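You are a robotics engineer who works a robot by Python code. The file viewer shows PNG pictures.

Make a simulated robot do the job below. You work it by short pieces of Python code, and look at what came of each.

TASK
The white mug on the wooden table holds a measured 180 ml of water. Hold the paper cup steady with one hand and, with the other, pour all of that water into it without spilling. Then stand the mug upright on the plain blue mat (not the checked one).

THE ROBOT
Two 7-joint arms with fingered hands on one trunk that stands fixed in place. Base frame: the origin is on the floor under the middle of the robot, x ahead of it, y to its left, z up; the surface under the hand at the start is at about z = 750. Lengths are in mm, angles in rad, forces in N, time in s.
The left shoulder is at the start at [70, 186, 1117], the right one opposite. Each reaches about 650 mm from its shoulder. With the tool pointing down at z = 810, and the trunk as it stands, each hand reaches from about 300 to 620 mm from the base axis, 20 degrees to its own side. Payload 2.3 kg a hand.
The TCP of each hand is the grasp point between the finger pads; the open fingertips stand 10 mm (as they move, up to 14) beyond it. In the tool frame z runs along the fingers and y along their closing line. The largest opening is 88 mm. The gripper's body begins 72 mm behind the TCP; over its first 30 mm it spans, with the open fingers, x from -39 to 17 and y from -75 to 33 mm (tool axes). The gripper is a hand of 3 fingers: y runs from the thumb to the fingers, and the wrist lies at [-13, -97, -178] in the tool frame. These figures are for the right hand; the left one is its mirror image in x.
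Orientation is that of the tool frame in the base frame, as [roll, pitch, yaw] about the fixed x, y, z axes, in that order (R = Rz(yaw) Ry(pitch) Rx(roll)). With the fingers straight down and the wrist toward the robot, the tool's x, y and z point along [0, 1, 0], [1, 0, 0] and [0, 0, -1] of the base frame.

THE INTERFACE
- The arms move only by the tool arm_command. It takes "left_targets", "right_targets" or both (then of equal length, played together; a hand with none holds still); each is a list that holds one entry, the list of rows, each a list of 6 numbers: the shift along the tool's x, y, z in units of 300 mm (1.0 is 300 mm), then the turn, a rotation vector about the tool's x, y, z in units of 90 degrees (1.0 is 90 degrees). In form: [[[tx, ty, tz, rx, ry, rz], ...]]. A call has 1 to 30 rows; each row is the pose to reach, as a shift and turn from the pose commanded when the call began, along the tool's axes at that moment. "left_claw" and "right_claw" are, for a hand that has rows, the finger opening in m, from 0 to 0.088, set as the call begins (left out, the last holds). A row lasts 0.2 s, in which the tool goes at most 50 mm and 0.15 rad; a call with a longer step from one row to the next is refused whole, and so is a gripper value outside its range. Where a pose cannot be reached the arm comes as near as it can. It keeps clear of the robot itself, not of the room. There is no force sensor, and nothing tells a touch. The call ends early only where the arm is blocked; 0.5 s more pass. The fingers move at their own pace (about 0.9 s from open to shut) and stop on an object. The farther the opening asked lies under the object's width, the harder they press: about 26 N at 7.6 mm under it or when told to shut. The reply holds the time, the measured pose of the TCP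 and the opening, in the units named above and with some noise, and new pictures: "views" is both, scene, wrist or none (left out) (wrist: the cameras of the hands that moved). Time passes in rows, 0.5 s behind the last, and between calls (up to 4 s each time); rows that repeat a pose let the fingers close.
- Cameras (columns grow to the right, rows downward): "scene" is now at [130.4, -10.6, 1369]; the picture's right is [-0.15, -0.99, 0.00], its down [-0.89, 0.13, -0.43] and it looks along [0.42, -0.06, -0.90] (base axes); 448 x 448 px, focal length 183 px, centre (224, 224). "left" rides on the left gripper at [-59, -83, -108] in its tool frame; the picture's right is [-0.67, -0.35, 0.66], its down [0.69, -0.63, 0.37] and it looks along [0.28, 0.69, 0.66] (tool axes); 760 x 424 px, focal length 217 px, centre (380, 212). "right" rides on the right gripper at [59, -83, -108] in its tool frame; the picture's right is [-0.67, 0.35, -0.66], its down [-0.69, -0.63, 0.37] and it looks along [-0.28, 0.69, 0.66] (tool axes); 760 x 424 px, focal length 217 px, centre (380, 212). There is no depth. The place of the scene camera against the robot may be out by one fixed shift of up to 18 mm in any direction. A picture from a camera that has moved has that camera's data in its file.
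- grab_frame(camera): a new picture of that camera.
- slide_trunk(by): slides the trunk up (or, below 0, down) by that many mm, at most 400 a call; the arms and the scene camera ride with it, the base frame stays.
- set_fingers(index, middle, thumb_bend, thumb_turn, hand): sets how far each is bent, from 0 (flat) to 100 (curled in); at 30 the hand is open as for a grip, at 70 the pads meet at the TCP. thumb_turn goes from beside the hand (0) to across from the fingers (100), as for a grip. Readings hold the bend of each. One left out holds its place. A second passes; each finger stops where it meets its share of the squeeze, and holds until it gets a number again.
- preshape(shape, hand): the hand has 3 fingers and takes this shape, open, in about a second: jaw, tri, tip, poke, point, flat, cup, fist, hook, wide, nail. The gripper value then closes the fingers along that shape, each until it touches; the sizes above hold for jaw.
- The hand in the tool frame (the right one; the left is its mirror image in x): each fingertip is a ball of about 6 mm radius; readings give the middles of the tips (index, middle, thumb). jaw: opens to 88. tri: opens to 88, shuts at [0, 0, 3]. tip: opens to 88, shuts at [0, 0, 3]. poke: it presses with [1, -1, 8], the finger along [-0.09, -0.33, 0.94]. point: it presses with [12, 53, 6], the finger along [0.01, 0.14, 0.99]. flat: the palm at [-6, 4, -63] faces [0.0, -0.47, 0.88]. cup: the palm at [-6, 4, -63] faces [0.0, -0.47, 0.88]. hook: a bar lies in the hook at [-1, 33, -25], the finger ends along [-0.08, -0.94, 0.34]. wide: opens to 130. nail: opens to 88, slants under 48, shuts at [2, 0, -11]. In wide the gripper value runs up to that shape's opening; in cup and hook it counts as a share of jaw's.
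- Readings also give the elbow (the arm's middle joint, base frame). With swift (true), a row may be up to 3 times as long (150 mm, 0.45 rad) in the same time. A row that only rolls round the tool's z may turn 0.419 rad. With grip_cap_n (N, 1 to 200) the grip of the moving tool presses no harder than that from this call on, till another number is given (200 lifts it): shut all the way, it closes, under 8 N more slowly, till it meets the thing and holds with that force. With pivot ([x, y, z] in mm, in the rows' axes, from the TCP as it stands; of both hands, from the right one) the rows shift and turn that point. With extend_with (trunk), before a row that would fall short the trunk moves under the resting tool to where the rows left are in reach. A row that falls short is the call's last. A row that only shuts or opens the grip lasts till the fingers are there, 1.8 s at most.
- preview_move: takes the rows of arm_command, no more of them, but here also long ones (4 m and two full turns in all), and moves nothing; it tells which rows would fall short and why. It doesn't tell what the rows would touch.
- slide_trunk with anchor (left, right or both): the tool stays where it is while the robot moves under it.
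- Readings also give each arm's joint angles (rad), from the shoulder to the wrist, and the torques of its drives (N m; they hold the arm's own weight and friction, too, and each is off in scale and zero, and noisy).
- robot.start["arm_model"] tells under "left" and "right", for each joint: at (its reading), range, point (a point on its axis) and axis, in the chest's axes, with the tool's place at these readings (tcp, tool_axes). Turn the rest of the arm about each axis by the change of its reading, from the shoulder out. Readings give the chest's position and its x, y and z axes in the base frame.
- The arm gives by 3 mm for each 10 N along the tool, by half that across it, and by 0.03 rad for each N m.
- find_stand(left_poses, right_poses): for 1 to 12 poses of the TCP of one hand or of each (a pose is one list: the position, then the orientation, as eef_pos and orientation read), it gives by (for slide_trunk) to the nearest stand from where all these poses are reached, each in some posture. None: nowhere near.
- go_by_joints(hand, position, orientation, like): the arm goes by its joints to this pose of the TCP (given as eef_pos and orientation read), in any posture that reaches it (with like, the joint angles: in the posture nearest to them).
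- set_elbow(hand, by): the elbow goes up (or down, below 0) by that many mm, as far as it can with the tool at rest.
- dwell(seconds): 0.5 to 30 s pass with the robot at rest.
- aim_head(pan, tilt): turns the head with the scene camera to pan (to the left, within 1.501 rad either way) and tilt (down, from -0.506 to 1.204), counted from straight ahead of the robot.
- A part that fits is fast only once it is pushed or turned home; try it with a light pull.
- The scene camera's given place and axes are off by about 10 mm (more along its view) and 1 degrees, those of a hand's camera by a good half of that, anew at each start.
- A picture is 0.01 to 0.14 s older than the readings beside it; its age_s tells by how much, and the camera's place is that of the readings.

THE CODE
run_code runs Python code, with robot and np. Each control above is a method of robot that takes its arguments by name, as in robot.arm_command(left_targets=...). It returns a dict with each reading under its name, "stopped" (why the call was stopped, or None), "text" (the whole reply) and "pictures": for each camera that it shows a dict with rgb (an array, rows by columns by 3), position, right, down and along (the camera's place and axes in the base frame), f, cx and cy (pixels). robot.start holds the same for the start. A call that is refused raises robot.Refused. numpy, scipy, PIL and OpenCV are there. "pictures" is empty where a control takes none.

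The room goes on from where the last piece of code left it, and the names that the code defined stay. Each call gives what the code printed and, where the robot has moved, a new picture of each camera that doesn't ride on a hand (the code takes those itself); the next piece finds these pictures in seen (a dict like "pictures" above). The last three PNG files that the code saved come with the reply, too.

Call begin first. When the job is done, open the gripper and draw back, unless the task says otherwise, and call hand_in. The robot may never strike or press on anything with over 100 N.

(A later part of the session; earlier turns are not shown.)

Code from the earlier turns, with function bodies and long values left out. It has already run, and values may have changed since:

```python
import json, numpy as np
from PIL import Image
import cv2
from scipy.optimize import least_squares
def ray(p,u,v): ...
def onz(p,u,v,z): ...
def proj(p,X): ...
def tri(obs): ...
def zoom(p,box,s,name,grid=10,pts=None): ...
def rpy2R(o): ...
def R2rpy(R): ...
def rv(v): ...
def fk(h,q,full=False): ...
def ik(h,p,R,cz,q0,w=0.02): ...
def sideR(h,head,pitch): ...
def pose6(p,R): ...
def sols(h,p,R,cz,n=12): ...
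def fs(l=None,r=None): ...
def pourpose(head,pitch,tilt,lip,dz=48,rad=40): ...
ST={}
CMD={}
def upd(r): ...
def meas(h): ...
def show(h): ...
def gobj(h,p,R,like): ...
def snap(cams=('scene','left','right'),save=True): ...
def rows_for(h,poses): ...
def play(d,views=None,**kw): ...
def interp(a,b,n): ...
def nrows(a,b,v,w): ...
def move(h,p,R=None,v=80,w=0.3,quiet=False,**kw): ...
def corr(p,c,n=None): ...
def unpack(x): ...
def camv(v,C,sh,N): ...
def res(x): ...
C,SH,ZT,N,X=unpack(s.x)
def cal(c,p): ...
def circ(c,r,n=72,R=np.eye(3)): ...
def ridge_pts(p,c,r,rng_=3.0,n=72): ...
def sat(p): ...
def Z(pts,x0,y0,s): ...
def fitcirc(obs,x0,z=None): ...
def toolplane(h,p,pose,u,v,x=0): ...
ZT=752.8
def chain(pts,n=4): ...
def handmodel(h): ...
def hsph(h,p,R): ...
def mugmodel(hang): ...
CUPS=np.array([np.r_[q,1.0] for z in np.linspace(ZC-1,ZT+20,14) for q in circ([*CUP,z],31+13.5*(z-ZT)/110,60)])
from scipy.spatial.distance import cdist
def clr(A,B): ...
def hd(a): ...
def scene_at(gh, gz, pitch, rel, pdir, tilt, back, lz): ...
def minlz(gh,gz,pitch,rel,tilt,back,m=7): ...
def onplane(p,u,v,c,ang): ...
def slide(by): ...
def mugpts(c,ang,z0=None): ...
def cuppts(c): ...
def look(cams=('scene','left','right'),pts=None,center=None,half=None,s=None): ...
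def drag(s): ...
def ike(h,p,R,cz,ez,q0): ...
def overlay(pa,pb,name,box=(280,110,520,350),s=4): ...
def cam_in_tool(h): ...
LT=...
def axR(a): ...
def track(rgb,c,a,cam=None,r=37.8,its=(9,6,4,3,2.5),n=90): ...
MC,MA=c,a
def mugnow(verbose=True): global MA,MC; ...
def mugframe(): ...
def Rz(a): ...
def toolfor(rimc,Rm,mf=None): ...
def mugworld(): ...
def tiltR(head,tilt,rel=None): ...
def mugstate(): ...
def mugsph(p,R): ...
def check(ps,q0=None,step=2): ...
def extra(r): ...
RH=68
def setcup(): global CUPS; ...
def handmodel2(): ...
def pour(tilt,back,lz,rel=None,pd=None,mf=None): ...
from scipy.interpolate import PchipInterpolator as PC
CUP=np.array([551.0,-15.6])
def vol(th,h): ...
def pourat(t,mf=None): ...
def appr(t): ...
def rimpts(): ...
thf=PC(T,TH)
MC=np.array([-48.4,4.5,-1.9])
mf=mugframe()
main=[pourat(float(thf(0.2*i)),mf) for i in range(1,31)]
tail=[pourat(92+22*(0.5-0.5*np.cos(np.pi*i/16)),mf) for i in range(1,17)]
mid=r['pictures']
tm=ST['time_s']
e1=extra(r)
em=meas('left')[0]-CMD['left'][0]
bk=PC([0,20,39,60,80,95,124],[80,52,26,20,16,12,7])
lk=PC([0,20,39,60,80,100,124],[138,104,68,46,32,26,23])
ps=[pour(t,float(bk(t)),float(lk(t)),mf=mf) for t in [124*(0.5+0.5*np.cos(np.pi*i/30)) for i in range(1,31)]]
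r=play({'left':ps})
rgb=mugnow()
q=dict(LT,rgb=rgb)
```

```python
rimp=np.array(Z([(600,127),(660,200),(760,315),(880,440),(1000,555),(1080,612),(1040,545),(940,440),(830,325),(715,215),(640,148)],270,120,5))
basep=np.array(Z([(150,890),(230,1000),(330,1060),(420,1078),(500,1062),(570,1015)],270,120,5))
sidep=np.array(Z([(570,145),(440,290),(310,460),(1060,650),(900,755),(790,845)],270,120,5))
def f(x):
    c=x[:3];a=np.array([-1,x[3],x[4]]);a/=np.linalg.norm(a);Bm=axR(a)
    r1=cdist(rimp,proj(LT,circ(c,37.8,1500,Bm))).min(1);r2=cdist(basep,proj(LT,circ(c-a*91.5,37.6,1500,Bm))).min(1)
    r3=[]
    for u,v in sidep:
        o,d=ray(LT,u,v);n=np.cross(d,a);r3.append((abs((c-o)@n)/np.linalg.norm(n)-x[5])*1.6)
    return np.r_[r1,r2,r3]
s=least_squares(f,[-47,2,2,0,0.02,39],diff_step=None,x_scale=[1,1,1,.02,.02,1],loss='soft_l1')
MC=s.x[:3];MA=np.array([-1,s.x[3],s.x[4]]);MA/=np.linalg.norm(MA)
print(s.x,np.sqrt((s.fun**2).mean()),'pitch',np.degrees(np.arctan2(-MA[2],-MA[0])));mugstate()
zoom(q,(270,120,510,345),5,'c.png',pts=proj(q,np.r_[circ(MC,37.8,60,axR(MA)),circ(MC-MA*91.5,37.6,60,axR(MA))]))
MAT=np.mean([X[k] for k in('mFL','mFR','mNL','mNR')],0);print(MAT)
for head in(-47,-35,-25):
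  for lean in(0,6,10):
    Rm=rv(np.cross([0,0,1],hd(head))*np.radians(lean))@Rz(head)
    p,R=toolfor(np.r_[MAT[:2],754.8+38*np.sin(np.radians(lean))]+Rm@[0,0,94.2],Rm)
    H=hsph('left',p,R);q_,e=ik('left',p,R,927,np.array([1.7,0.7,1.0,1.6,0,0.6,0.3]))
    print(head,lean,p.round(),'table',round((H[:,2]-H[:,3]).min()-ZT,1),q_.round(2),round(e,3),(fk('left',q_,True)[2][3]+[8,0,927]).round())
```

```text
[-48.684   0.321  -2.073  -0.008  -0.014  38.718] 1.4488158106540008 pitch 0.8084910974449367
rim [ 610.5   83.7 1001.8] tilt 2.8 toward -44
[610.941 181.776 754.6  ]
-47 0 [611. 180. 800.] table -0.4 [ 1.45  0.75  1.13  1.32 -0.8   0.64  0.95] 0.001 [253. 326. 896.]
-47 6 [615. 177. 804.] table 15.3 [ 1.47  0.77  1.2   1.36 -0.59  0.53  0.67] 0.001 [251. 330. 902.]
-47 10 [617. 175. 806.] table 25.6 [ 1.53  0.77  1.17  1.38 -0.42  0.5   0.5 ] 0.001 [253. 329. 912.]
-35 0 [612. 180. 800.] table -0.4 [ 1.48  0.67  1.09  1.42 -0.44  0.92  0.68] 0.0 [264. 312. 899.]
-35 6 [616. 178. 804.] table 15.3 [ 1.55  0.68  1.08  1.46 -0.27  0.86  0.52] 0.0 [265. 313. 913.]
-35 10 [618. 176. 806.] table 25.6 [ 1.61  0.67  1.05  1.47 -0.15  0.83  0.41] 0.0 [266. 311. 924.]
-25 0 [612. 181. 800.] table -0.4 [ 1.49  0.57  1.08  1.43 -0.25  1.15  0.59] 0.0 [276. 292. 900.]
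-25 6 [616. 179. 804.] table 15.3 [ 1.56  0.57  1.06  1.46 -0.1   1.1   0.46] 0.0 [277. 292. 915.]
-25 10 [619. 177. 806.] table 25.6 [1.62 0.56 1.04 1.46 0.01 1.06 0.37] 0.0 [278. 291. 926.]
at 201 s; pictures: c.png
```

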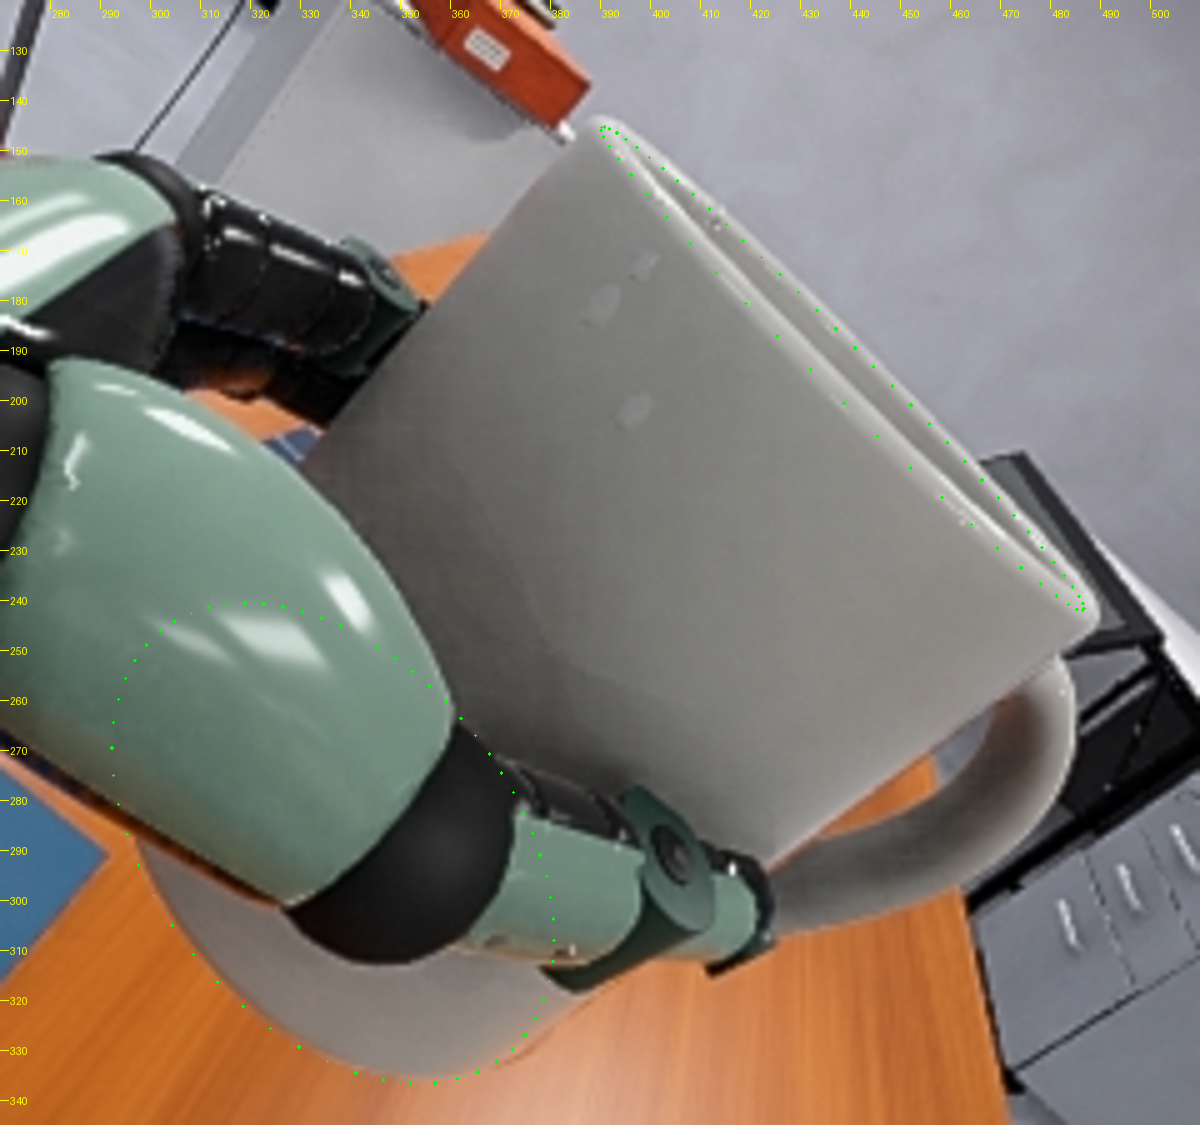

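```python
def sd(pts,poly):
    cnt=poly.astype(np.float64);out=[]
    for P_ in pts:
        d=np.linalg.norm(cnt-P_,axis=1);k=d.argmin();t_=cnt[(k+1)%len(cnt)]-cnt[k-1];t_/=np.linalg.norm(t_)
        out.append((P_-cnt[k])@np.array([t_[1],-t_[0]]) if d[k]<1 else np.sign((P_-cnt[k])@np.array([t_[1],-t_[0]]))*d[k])
    return np.array(out)
def fitmug(rimp,basep,sidep,x0):
    def f(x):
        c=x[:3];a=np.array([-1,x[3],x[4]]);a/=np.linalg.norm(a);Bm=axR(a)
        r1=sd(rimp,proj(LT,circ(c,37.8,1500,Bm)));r2=sd(basep,proj(LT,circ(c-a*91.5,37.6,1500,Bm)))
        r3=[]
        for u,v in sidep:
            o,d=ray(LT,u,v);n=np.cross(d,a);r3.append((abs((c-o)@n)/np.linalg.norm(n)-x[5])*1.6)
        return np.r_[r1,r2,r3]
    return least_squares(f,x0,x_scale=[1,1,1,.02,.02,1],loss='soft_l1')
best=min((fitmug(rimp,basep,sidep,x0) for x0 in([-47,2,2,0,0.02,39],[-48,1,0,0,0,39],[-48,3,1,0,-0.02,39],[-47,1,3,-.02,0.03,38])),key=lambda s:s.cost)
print(best.x,np.sqrt((best.fun**2).mean()))
MC=best.x[:3];MA=np.array([-1,best.x[3],best.x[4]]);MA/=np.linalg.norm(MA);mugstate()
HEAD=-38;LEAN=8
def place(dz,lean=LEAN,xy=None):
    xy=MAT[:2]+[-4,0] if xy is None else xy
    Rm=rv(np.cross([0,0,1],hd(HEAD))*np.radians(lean))@Rz(HEAD)
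    return toolfor(np.r_[xy,754.8+37*np.sin(np.radians(lean))+dz]+Rm@[0,0,94.2],Rm)
seg=interp(CMD['left'],place(130),14)+interp(place(130),place(25),14)
check(seg,step=7)
r=play({'left':seg});show('left');print(extra(r));mugstate()
def mugall():
    c,Rm=mugworld();return np.r_[circ(c,37.8,36,Rm),circ(c-Rm[:,2]*91.5,37.6,36,Rm)]
matp=np.array([X[k] for k in('mFL','mFR','mNL','mNR')])
b=look(pts=np.r_[mugall(),matp]);print(ST['left_joint torques'])
```

```text
[-48.689   0.327  -2.103  -0.009  -0.014  38.717] 1.4577249916622097
rim [ 610.5   83.7 1001.8] tilt 2.8 toward -44
0 [609.  83. 952.] mug-cup 55 hand-cup 88 vs right 121/153 table 152 [2.21 0.38 0.65 1.56 0.07 0.68 0.76] 0.0
7 [611. 140. 942.] mug-cup 91 hand-cup 109 vs right 153/179 table 140 [2.26 0.47 0.56 1.59 0.1  0.66 0.72] 0.0
14 [613. 176. 933.] mug-cup 119 hand-cup 133 vs right 176/197 table 131 [2.28 0.52 0.5  1.59 0.11 0.64 0.7 ] 0.0
21 [613. 176. 871.] mug-cup 105 hand-cup 115 vs right 148/165 table 68 [ 2.08  0.53  0.54  1.58 -0.08  0.77  0.8 ] 0.0
27 [613. 176. 830.] mug-cup 108 hand-cup 117 vs right 139/154 table 27 [ 1.93  0.52  0.56  1.53 -0.18  0.83  0.87] 0.0
left [612.4 178.2 829.8] err [-0.2  1.8  0. ] [-0.   0.3 -0. ] w 56.6 q [1.944, 0.545, 0.574, 1.55, -0.176, 0.838, 0.84] el [266.7, 295.5, 984.2] stop None chest 927.4
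["left joints allow a turn about the tool's z of: [1.396, -1.92]"]
rim [617.3 175.5 878.2] tilt 8.2 toward -37
scene box [119, 134, 220, 245] scale 9
left box [52, 117, 515, 424] scale 2
right box [103, 181, 343, 424] scale 4
[7.68, -0.69, 2.94, -1.82, -0.4, 0.97, 0.1]
at 207 s; pictures: scene, scene.png, left.png, right.png
```

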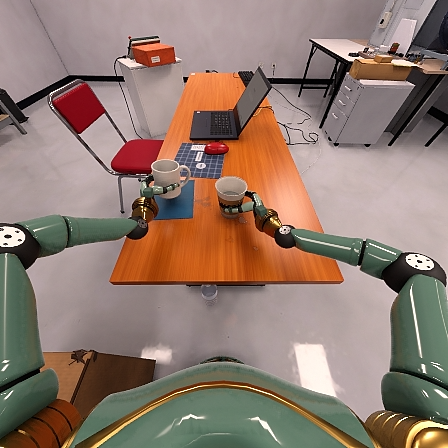

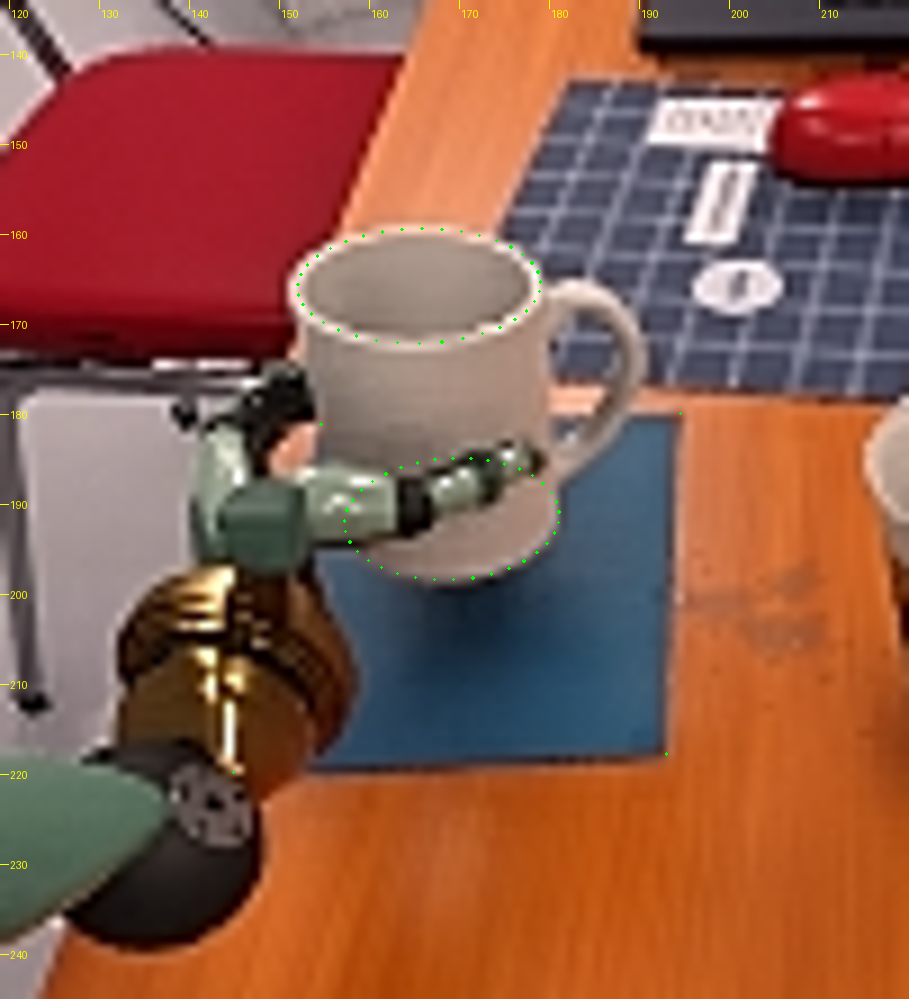

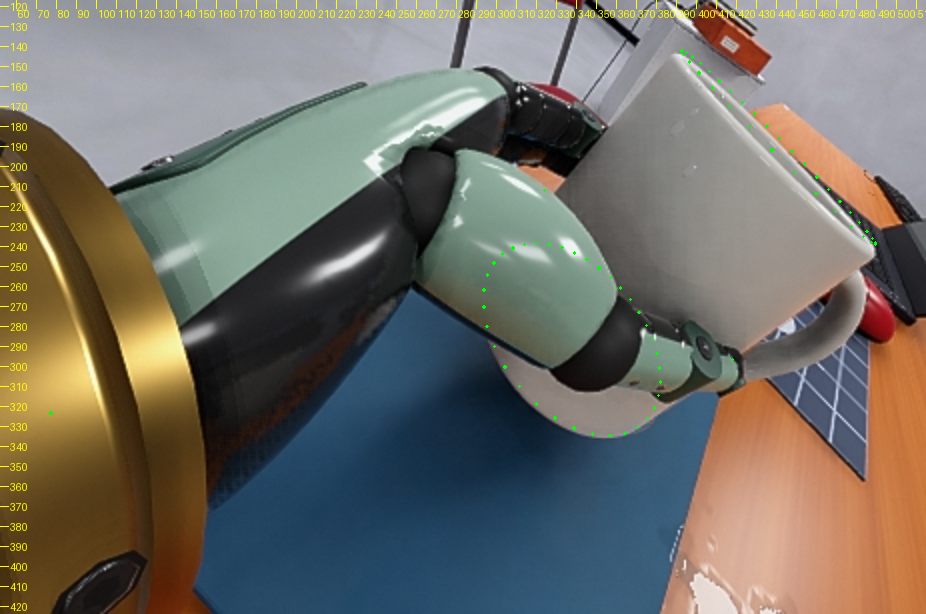

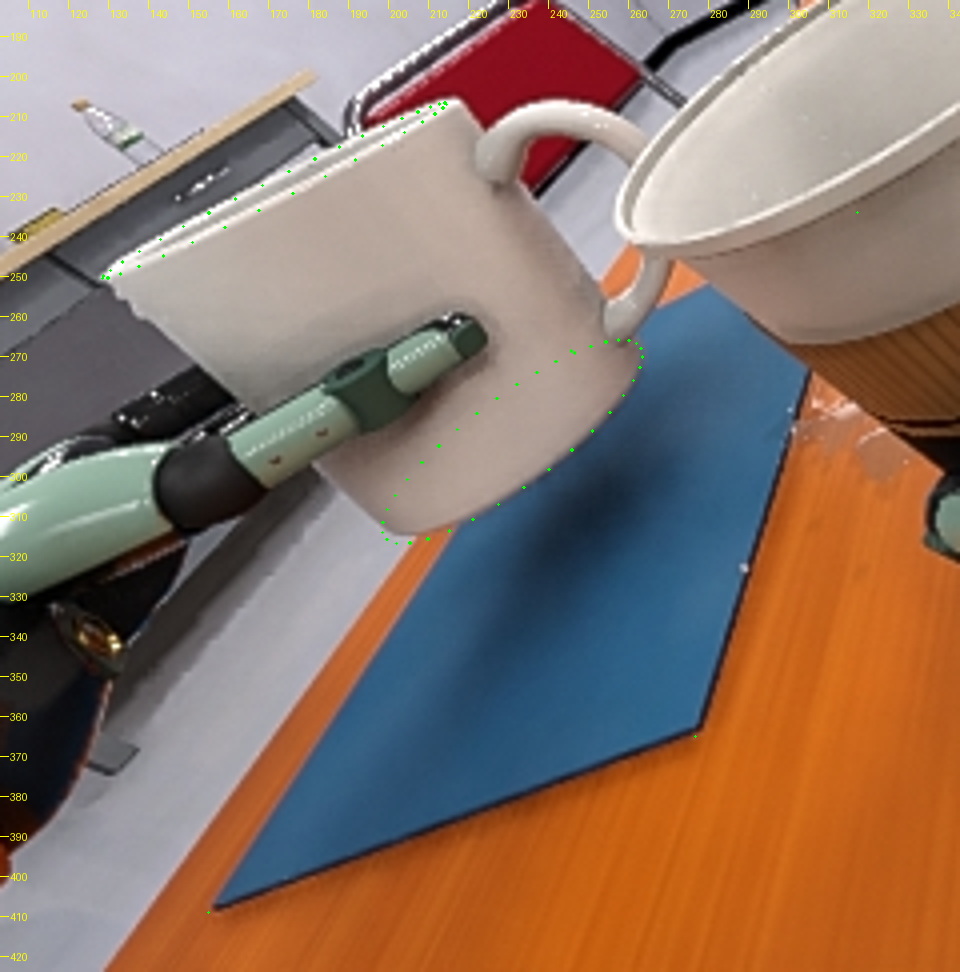

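```python
p0,R0=place(0)
r=move('left',p0+[0,-1,1],R0,v=14);print(ST['left_joint torques']);T0=snap(('left',),save=False)
r=move('left',p0+[0,-1,-2]-hd(HEAD)*2,R0,v=4);print(ST['left_joint torques']);T1=snap(('left',),save=False)
r=move('left',p0+[0,-1,-4.5]-hd(HEAD)*5,R0,v=4);print(ST['left_joint torques']);T2=snap(('left',),save=False)
cM=MAT[:2]+[-4,0]
b=look(('scene','right'),pts=np.r_[mugpts(cM,HEAD-27,754.8),matp])
ims=[Image.fromarray(t['left']['rgb']).crop((280,120,510,350)).resize((690,690),Image.BICUBIC) for t in(T0,T1,T2)]
o=Image.new('RGB',(2070,690));[o.paste(im,(690*i,0)) for i,im in enumerate(ims)];o.save('seq.png')
```

```text
left [612.3 177.  804.7] err [-0.3  1.6 -1.1] [-0.2  0.3 -0. ] w 56.6 q [1.855, 0.529, 0.585, 1.503, -0.229, 0.871, 0.88] el [269.7, 286.4, 965.8] stop None chest 927.4
[7.34, -0.44, 2.92, -1.86, -0.49, 1.01, 0.12]
left [611.7 178.9 803.2] err [0.7 2.2 0.4] [-0.2  0.2  0.1] w 56.6 q [1.852, 0.534, 0.583, 1.51, -0.237, 0.876, 0.883] el [273.0, 291.7, 968.9] stop None chest 927.4
[6.42, 0.18, 2.51, -1.75, -0.41, 0.74, 0.11]
left [608.8 179.5 801.1] err [0.2 1.  0.8] [-0.1  0.1  0. ] w 56.7 q [1.845, 0.539, 0.583, 1.515, -0.25, 0.887, 0.888] el [269.2, 292.5, 967.6] stop None chest 929.1
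[5.78, 0.35, 1.79, -0.65, -0.22, 0.35, -0.01]
scene box [120, 143, 220, 245] scale 9
right box [125, 204, 343, 424] scale 4
at 211 s; pictures: scene, scene.png, right.png
```

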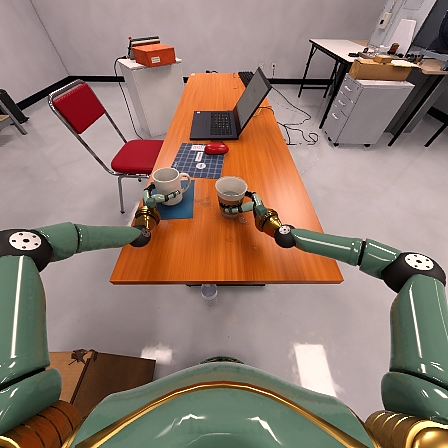

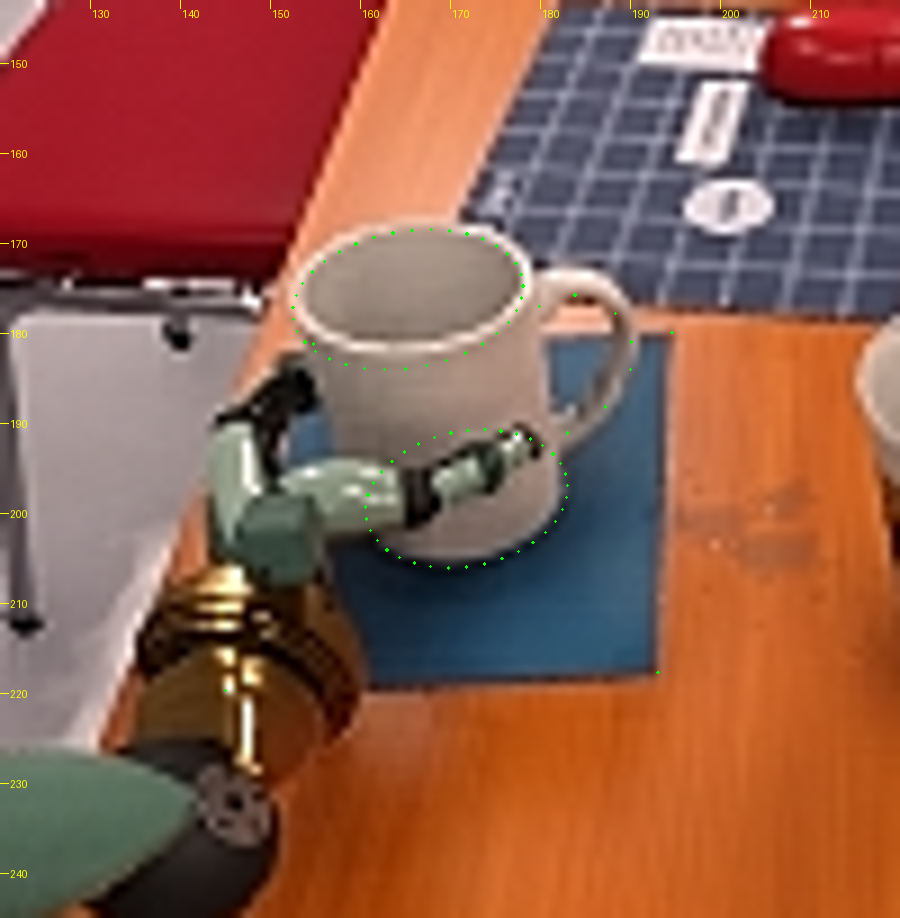

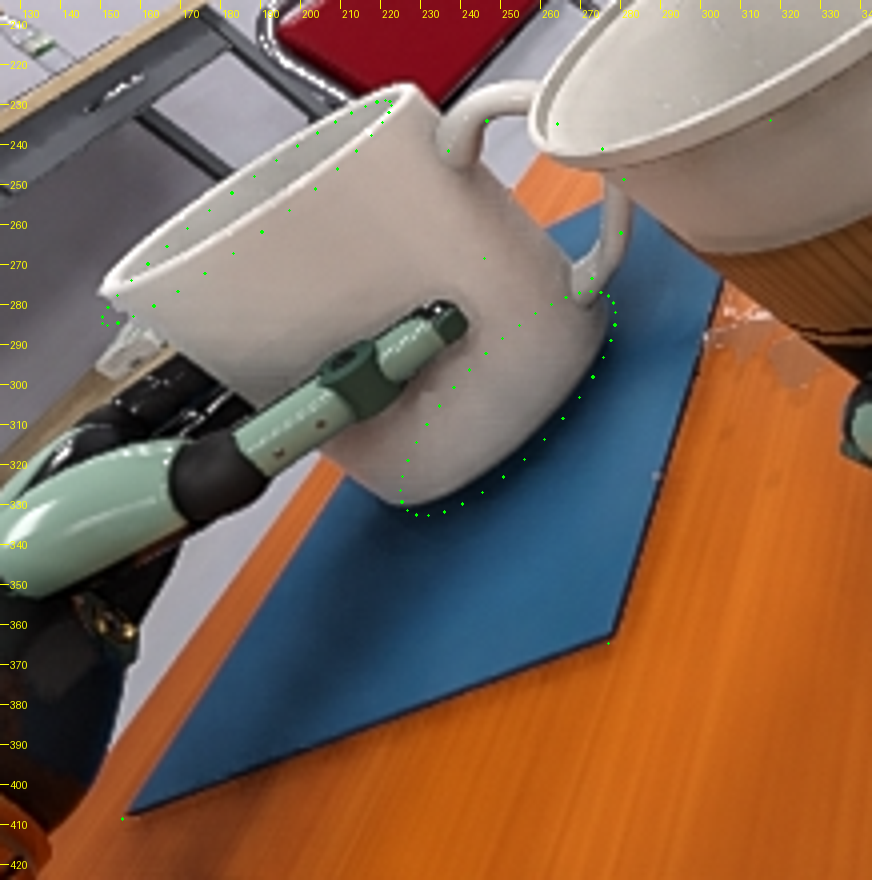

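```python
r=move('left',p0+[0,-1,-7]-hd(HEAD)*7,R0,v=3,grip_cap_n=8);print(ST['left_joint torques'])
r=play({'left':[CMD['left']]*5},grip_cap_n=3);print(ST['left_joint torques'],ST['left_grip_width']);show('left')
H=hsph('left',*meas('left'));print('clear',(H[:,2]-H[:,3]).min()-ZT)
b=look(pts=np.r_[mugpts(cM,HEAD-27,754.8),matp])
```

```text
left [606.6 180.4 799.2] err [-0.5  0.7  1.4] [-0.1  0.1  0. ] w 63.6 q [1.838, 0.546, 0.581, 1.517, -0.26, 0.89, 0.894] el [269.9, 294.2, 959.9] stop None chest 927.5
[4.93, 0.1, 1.31, -1.06, -0.07, 0.08, -0.04]
[5.35, -0.12, 1.57, -0.65, -0.11, 0.22, -0.01] 65.6
left [606.7 180.7 798.9] err [-0.4  1.   1.1] [-0.1  0.1  0. ] w 65.6 q [1.838, 0.546, 0.579, 1.517, -0.26, 0.89, 0.894] el [269.9, 294.2, 959.9] stop None chest 927.4
clear 14.538648382269457
scene box [120, 143, 220, 245] scale 9
left box [79, 116, 513, 424] scale 2
right box [125, 204, 343, 424] scale 4
at 214 s; pictures: scene, scene.png, left.png, right.png
```

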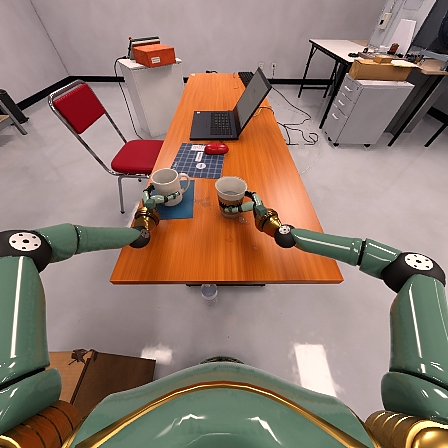

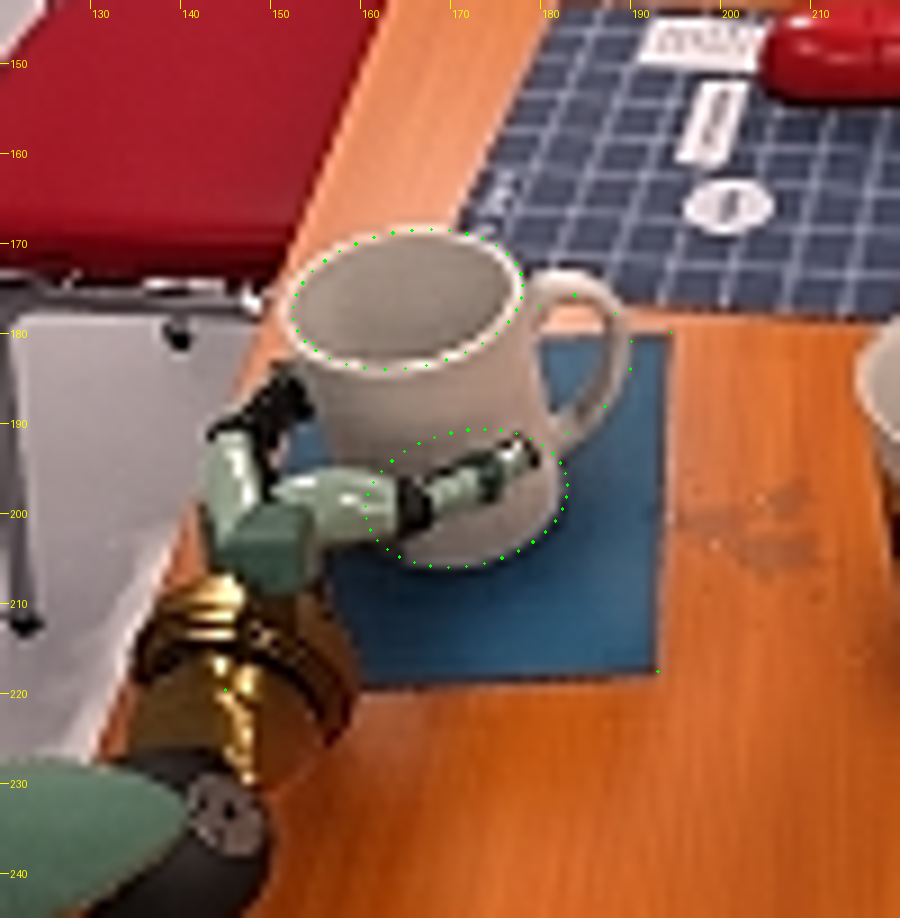

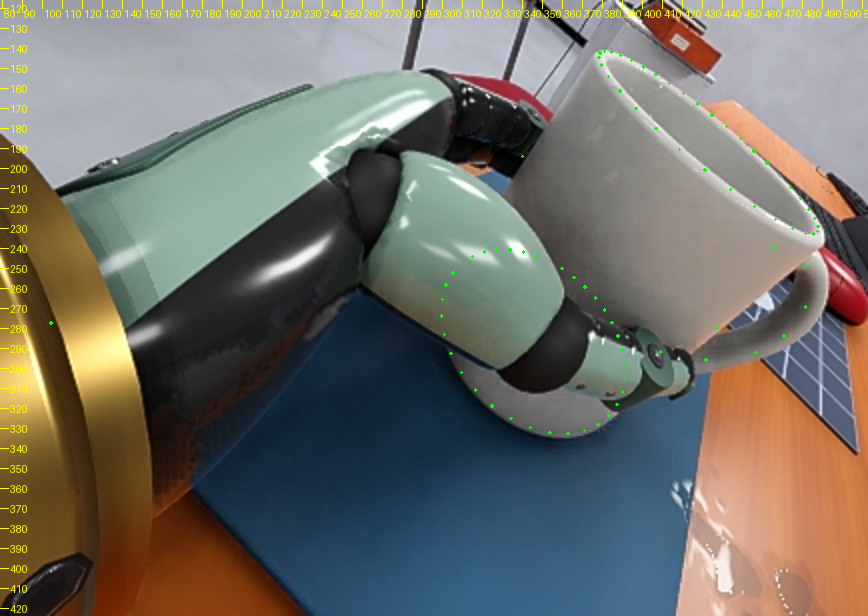

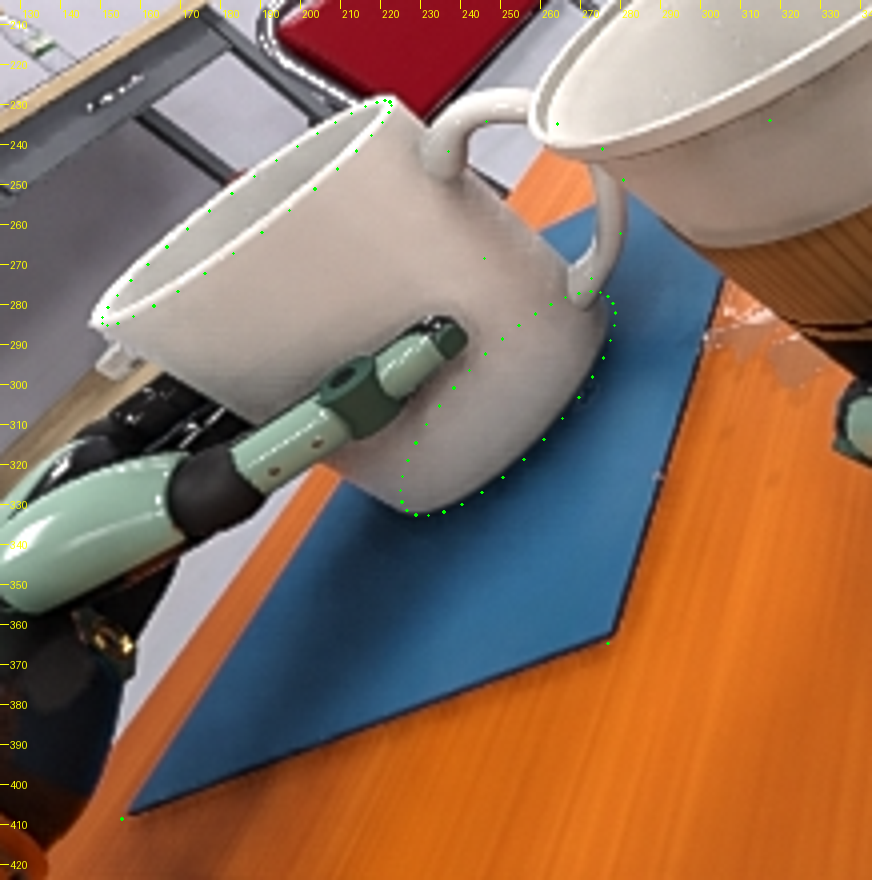

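```python
r=play({'left':[CMD['left']]*3},left_claw=0.095)
r=play({'left':[CMD['left']]*3},left_claw=0.118);print(ST['left_grip_width'],ST['left_fingertips'])
r=move('left',CMD['left'][0]-hd(HEAD)*75+[0,0,18],v=35);print(extra(r))
r=play({'right':[CMD['right']]*3},right_claw=0.09)
r=play({'right':[CMD['right']]*3},right_claw=0.118);print(ST['right_grip_width'],ST['right_fingertips'])
r=move('right',CMD['right'][0]-hd(RH)*75+[0,0,8],v=35);print(extra(r))
b=look(pts=np.r_[mugpts(cM,HEAD-27,754.8),matp,cuppts(CUP)])
```

```text
119.2 [[-5.2, 64.7, -6.6], [9.1, 64.3, -6.0], [-0.5, -65.1, -7.7]]
left [547.8 225.  815.5] err [-0.2 -0.9 -0.3] [-0.2  0.2  0. ] w 119.2 q [2.049, 0.834, 0.447, 1.874, -0.393, 0.951, 0.834] el [220.8, 348.4, 981.7] stop None chest 928.3
["left joints allow a turn about the tool's z of: [1.92, -2.618]"]
117.8 [[5.0, 63.8, -7.0], [-9.5, 64.8, -5.9], [0.0, -64.6, -6.8]]
right [524.2 -88.6 811. ] err [-0.8  0.9  0.2] [-0.1  0.2 -0.2] w 117.8 q [1.573, 0.935, 1.232, 1.824, -0.307, 0.384, 0.154] el [221.6, -356.8, 918.9] stop None chest 927.7
["right joints allow a turn about the tool's z of: [2.094, -0.349]"]
scene box [120, 143, 272, 245] scale 6
left box [255, 172, 760, 424] scale 2
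right box [118, 162, 391, 414] scale 3
at 226 s; pictures: scene, scene.png, left.png, right.png
```

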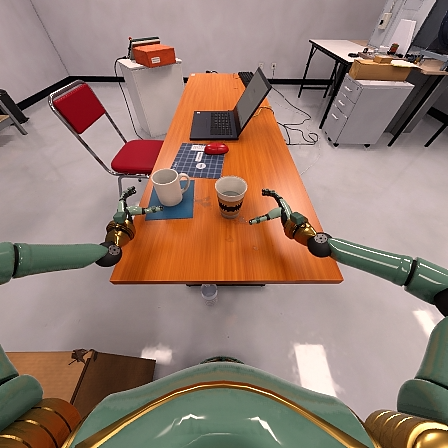

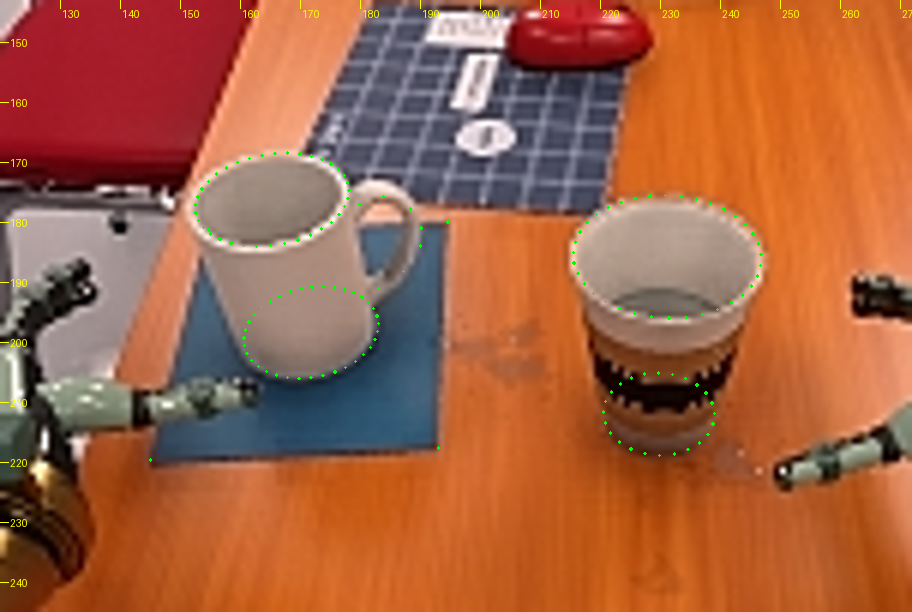

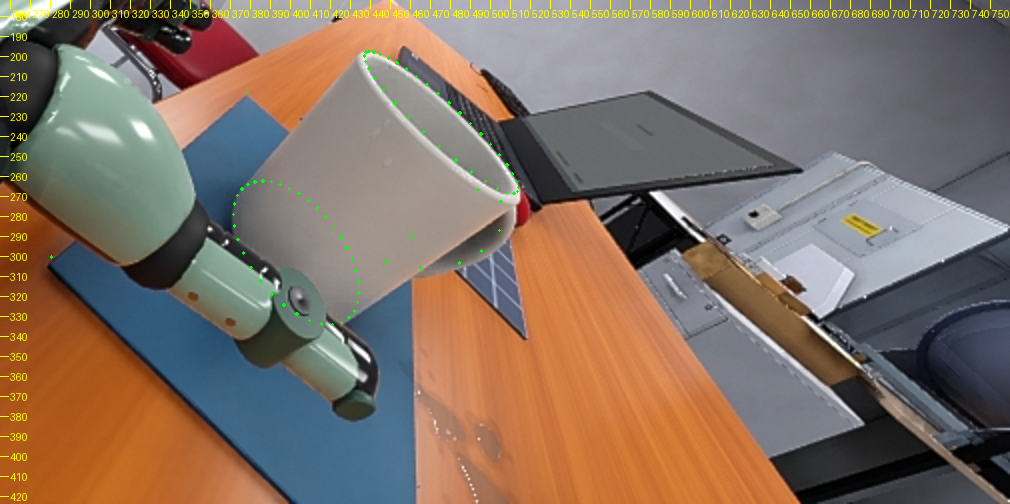

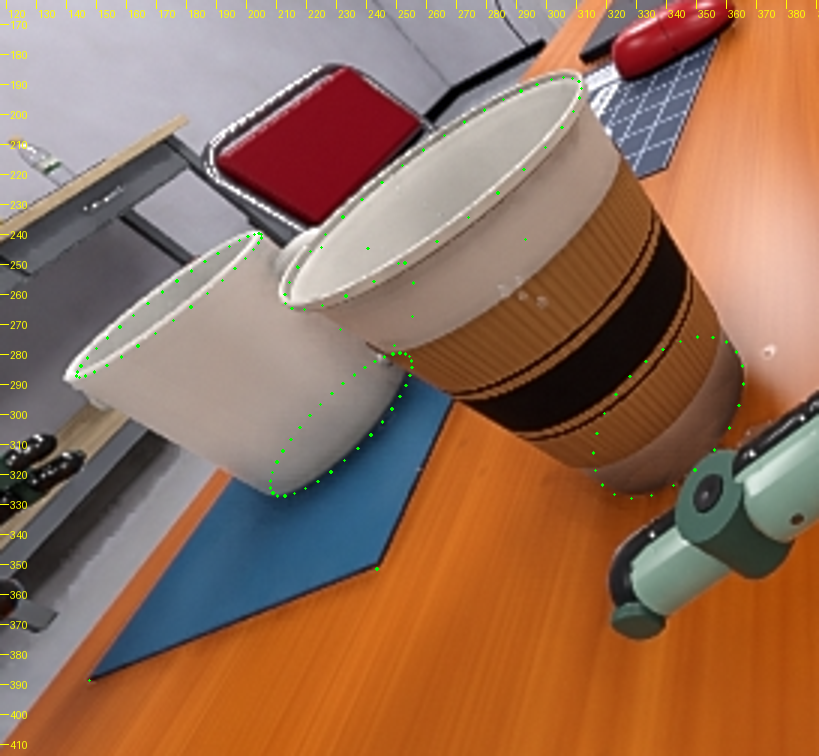

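```python
slide(170)
r=move('left',[540,190,1010],sideR('left',-45,25),v=60)
r=move('right',[540,-90,990],sideR('right',62,25),v=60)
F=snap()
f_={c:cal(c,F[c]) for c in F}
b=look(('right',),pts=cuppts(CUP))
```

```text
left [547.7 225.6 984.3] err [-0.3 -0.3 -1.5] [-0.1  0.3  0. ] w 119.2 q [2.066, 0.82, 0.428, 1.878, -0.386, 0.955, 0.848] el [223.5, 347.0, 1154.2] stop None chest 1095.3
right [525.  -89.4 979.9] err [ 0.   0.1 -0.9] [-0.1  0.2 -0.1] w 117.8 q [1.567, 0.942, 1.25, 1.833, -0.274, 0.382, 0.117] el [220.0, -358.6, 1084.4] stop None chest 1095.3
left [ 541.3  190.9 1010.4] err [1.3 0.9 0.4] [-0.1 -0.   0.1] w 119.2 q [2.405, 0.644, 0.274, 1.962, -0.063, 0.653, 0.627] el [213.1, 316.2, 1219.6] stop None chest 1095.4
right [539.6 -89.8 989.1] err [-0.4  0.2 -0.9] [-0.1  0.2  0.1] w 117.8 q [1.89, 0.801, 0.97, 1.841, 0.117, 0.522, -0.056] el [236.6, -335.7, 1137.5] stop None chest 1095.4
right box [289, 281, 429, 424] scale 6
at 231 s; pictures: scene, scene.png, left.png, right.png
```

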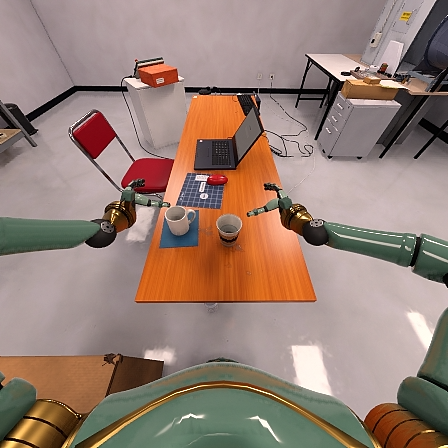

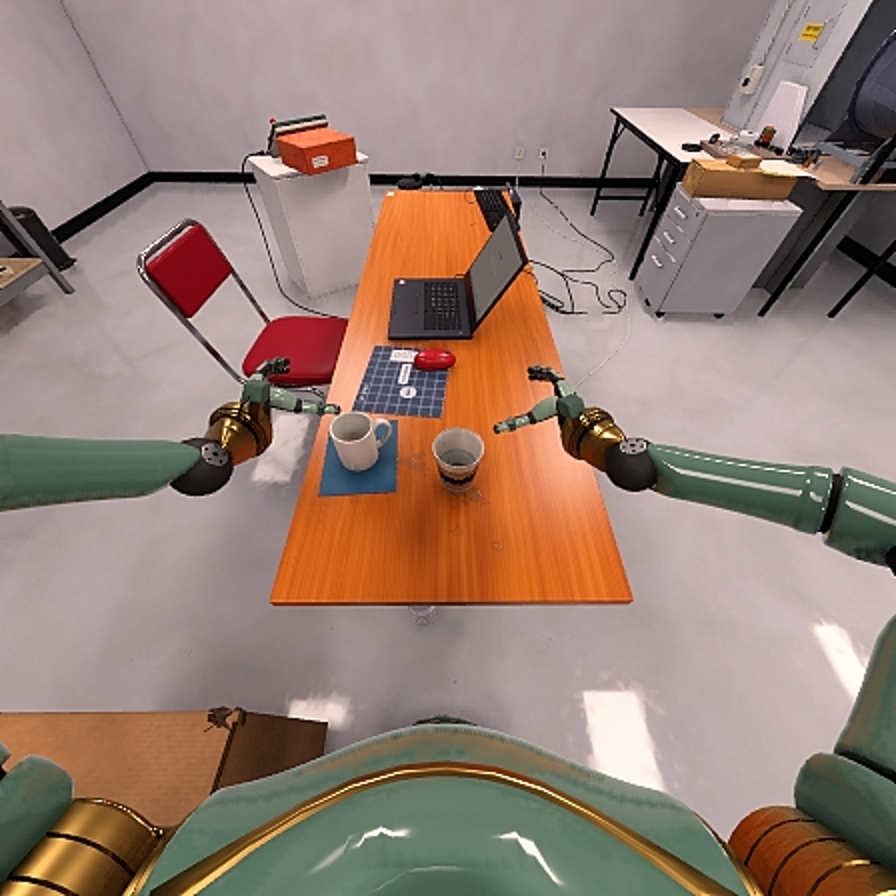

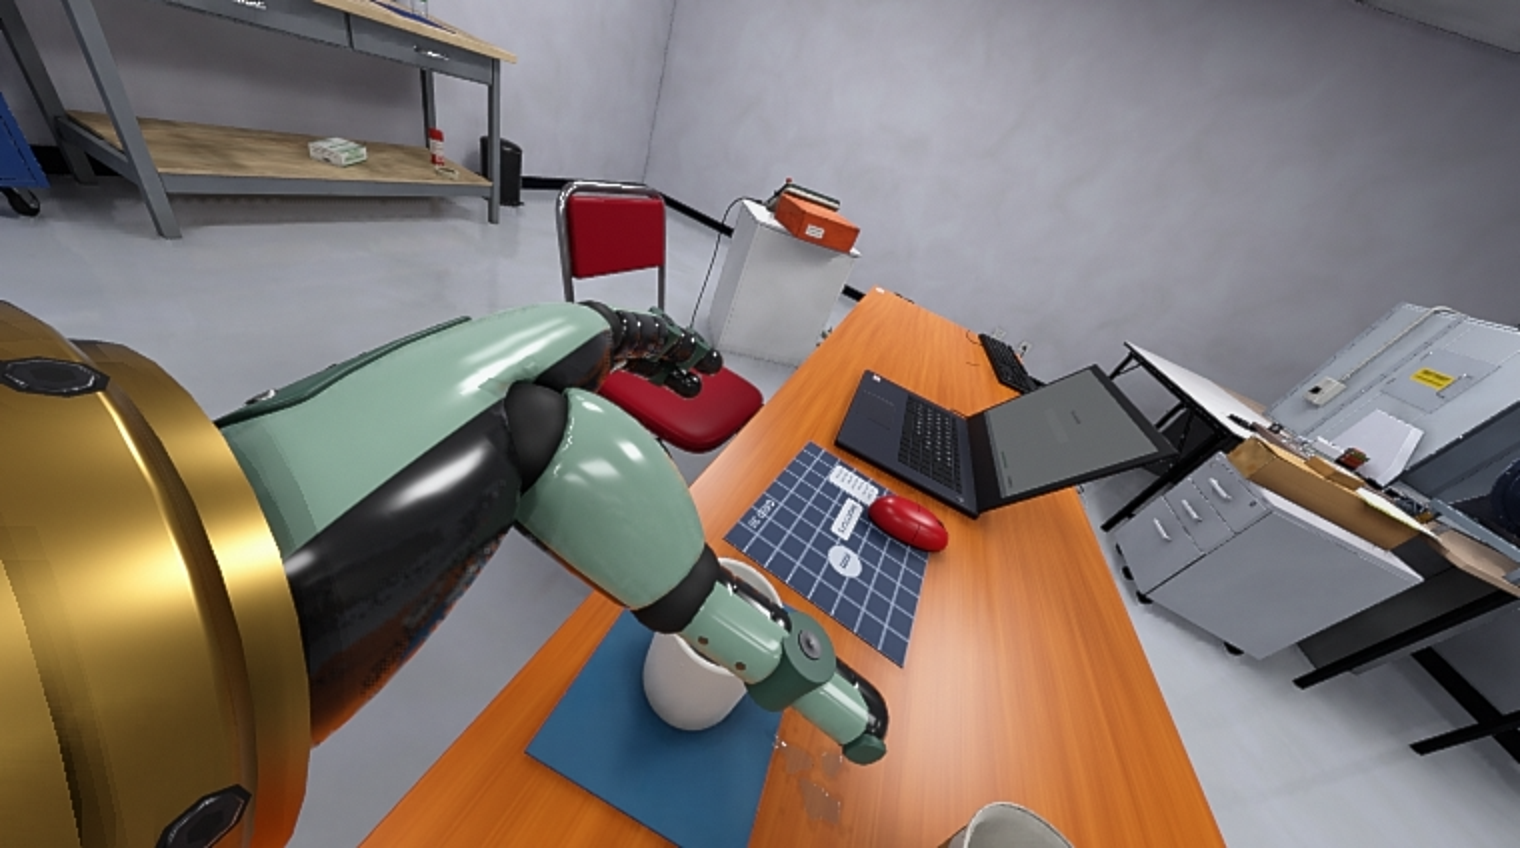

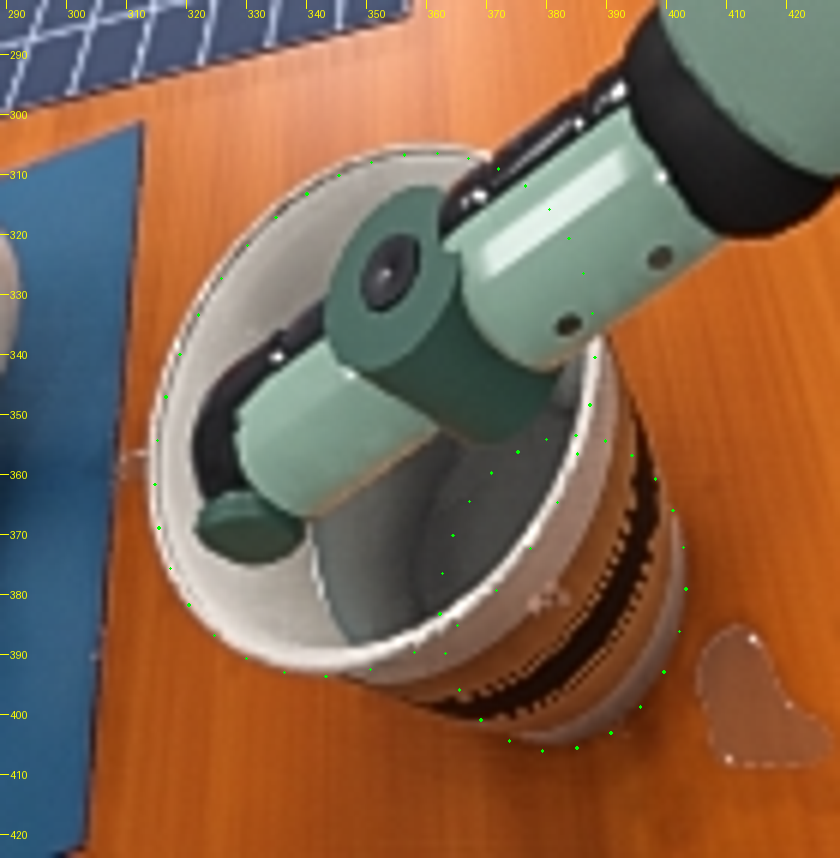

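```python
r=move('right',[570,-50,1000],sideR('right',62,35),v=50,right_claw=0.015)
r=move('left',[580,150,1000],sideR('left',-45,35),v=50,left_claw=0.015)
b=look(('right',),pts=cuppts(CUP))
l=cal('left',snap(('left',),save=False)['left'])
# top-down view of the table from the left camera
gx,gy=np.meshgrid(np.arange(700,480,-0.25),np.arange(260,-20,-0.25),indexing='ij')
uv=proj(l,np.stack([gx,gy,np.full_like(gx,ZT)],-1)).astype(np.float32)-0.5
Image.fromarray(cv2.remap(l['rgb'],uv[...,0],uv[...,1],cv2.INTER_CUBIC)).save('top.png')
```

```text
right [570.1 -51.6 999.2] err [ 0.1 -1.6 -0.8] [ 0.  -0.  -0.1] w 16.9 q [2.091, 0.438, 0.768, 1.607, 0.538, 0.442, -0.175] el [265.4, -268.8, 1188.7] stop None chest 1095.4
left [ 580.8  149.1 1000.2] err [ 0.8 -0.9  0.2] [ 0.1  0.1 -0.2] w 27.7 q [2.344, 0.257, 0.241, 1.681, 0.265, 0.429, 0.59] el [245.6, 240.4, 1236.1] stop None chest 1095.1
right box [302, 292, 435, 424] scale 7
at 236 s; pictures: scene, right.png, top.png
```

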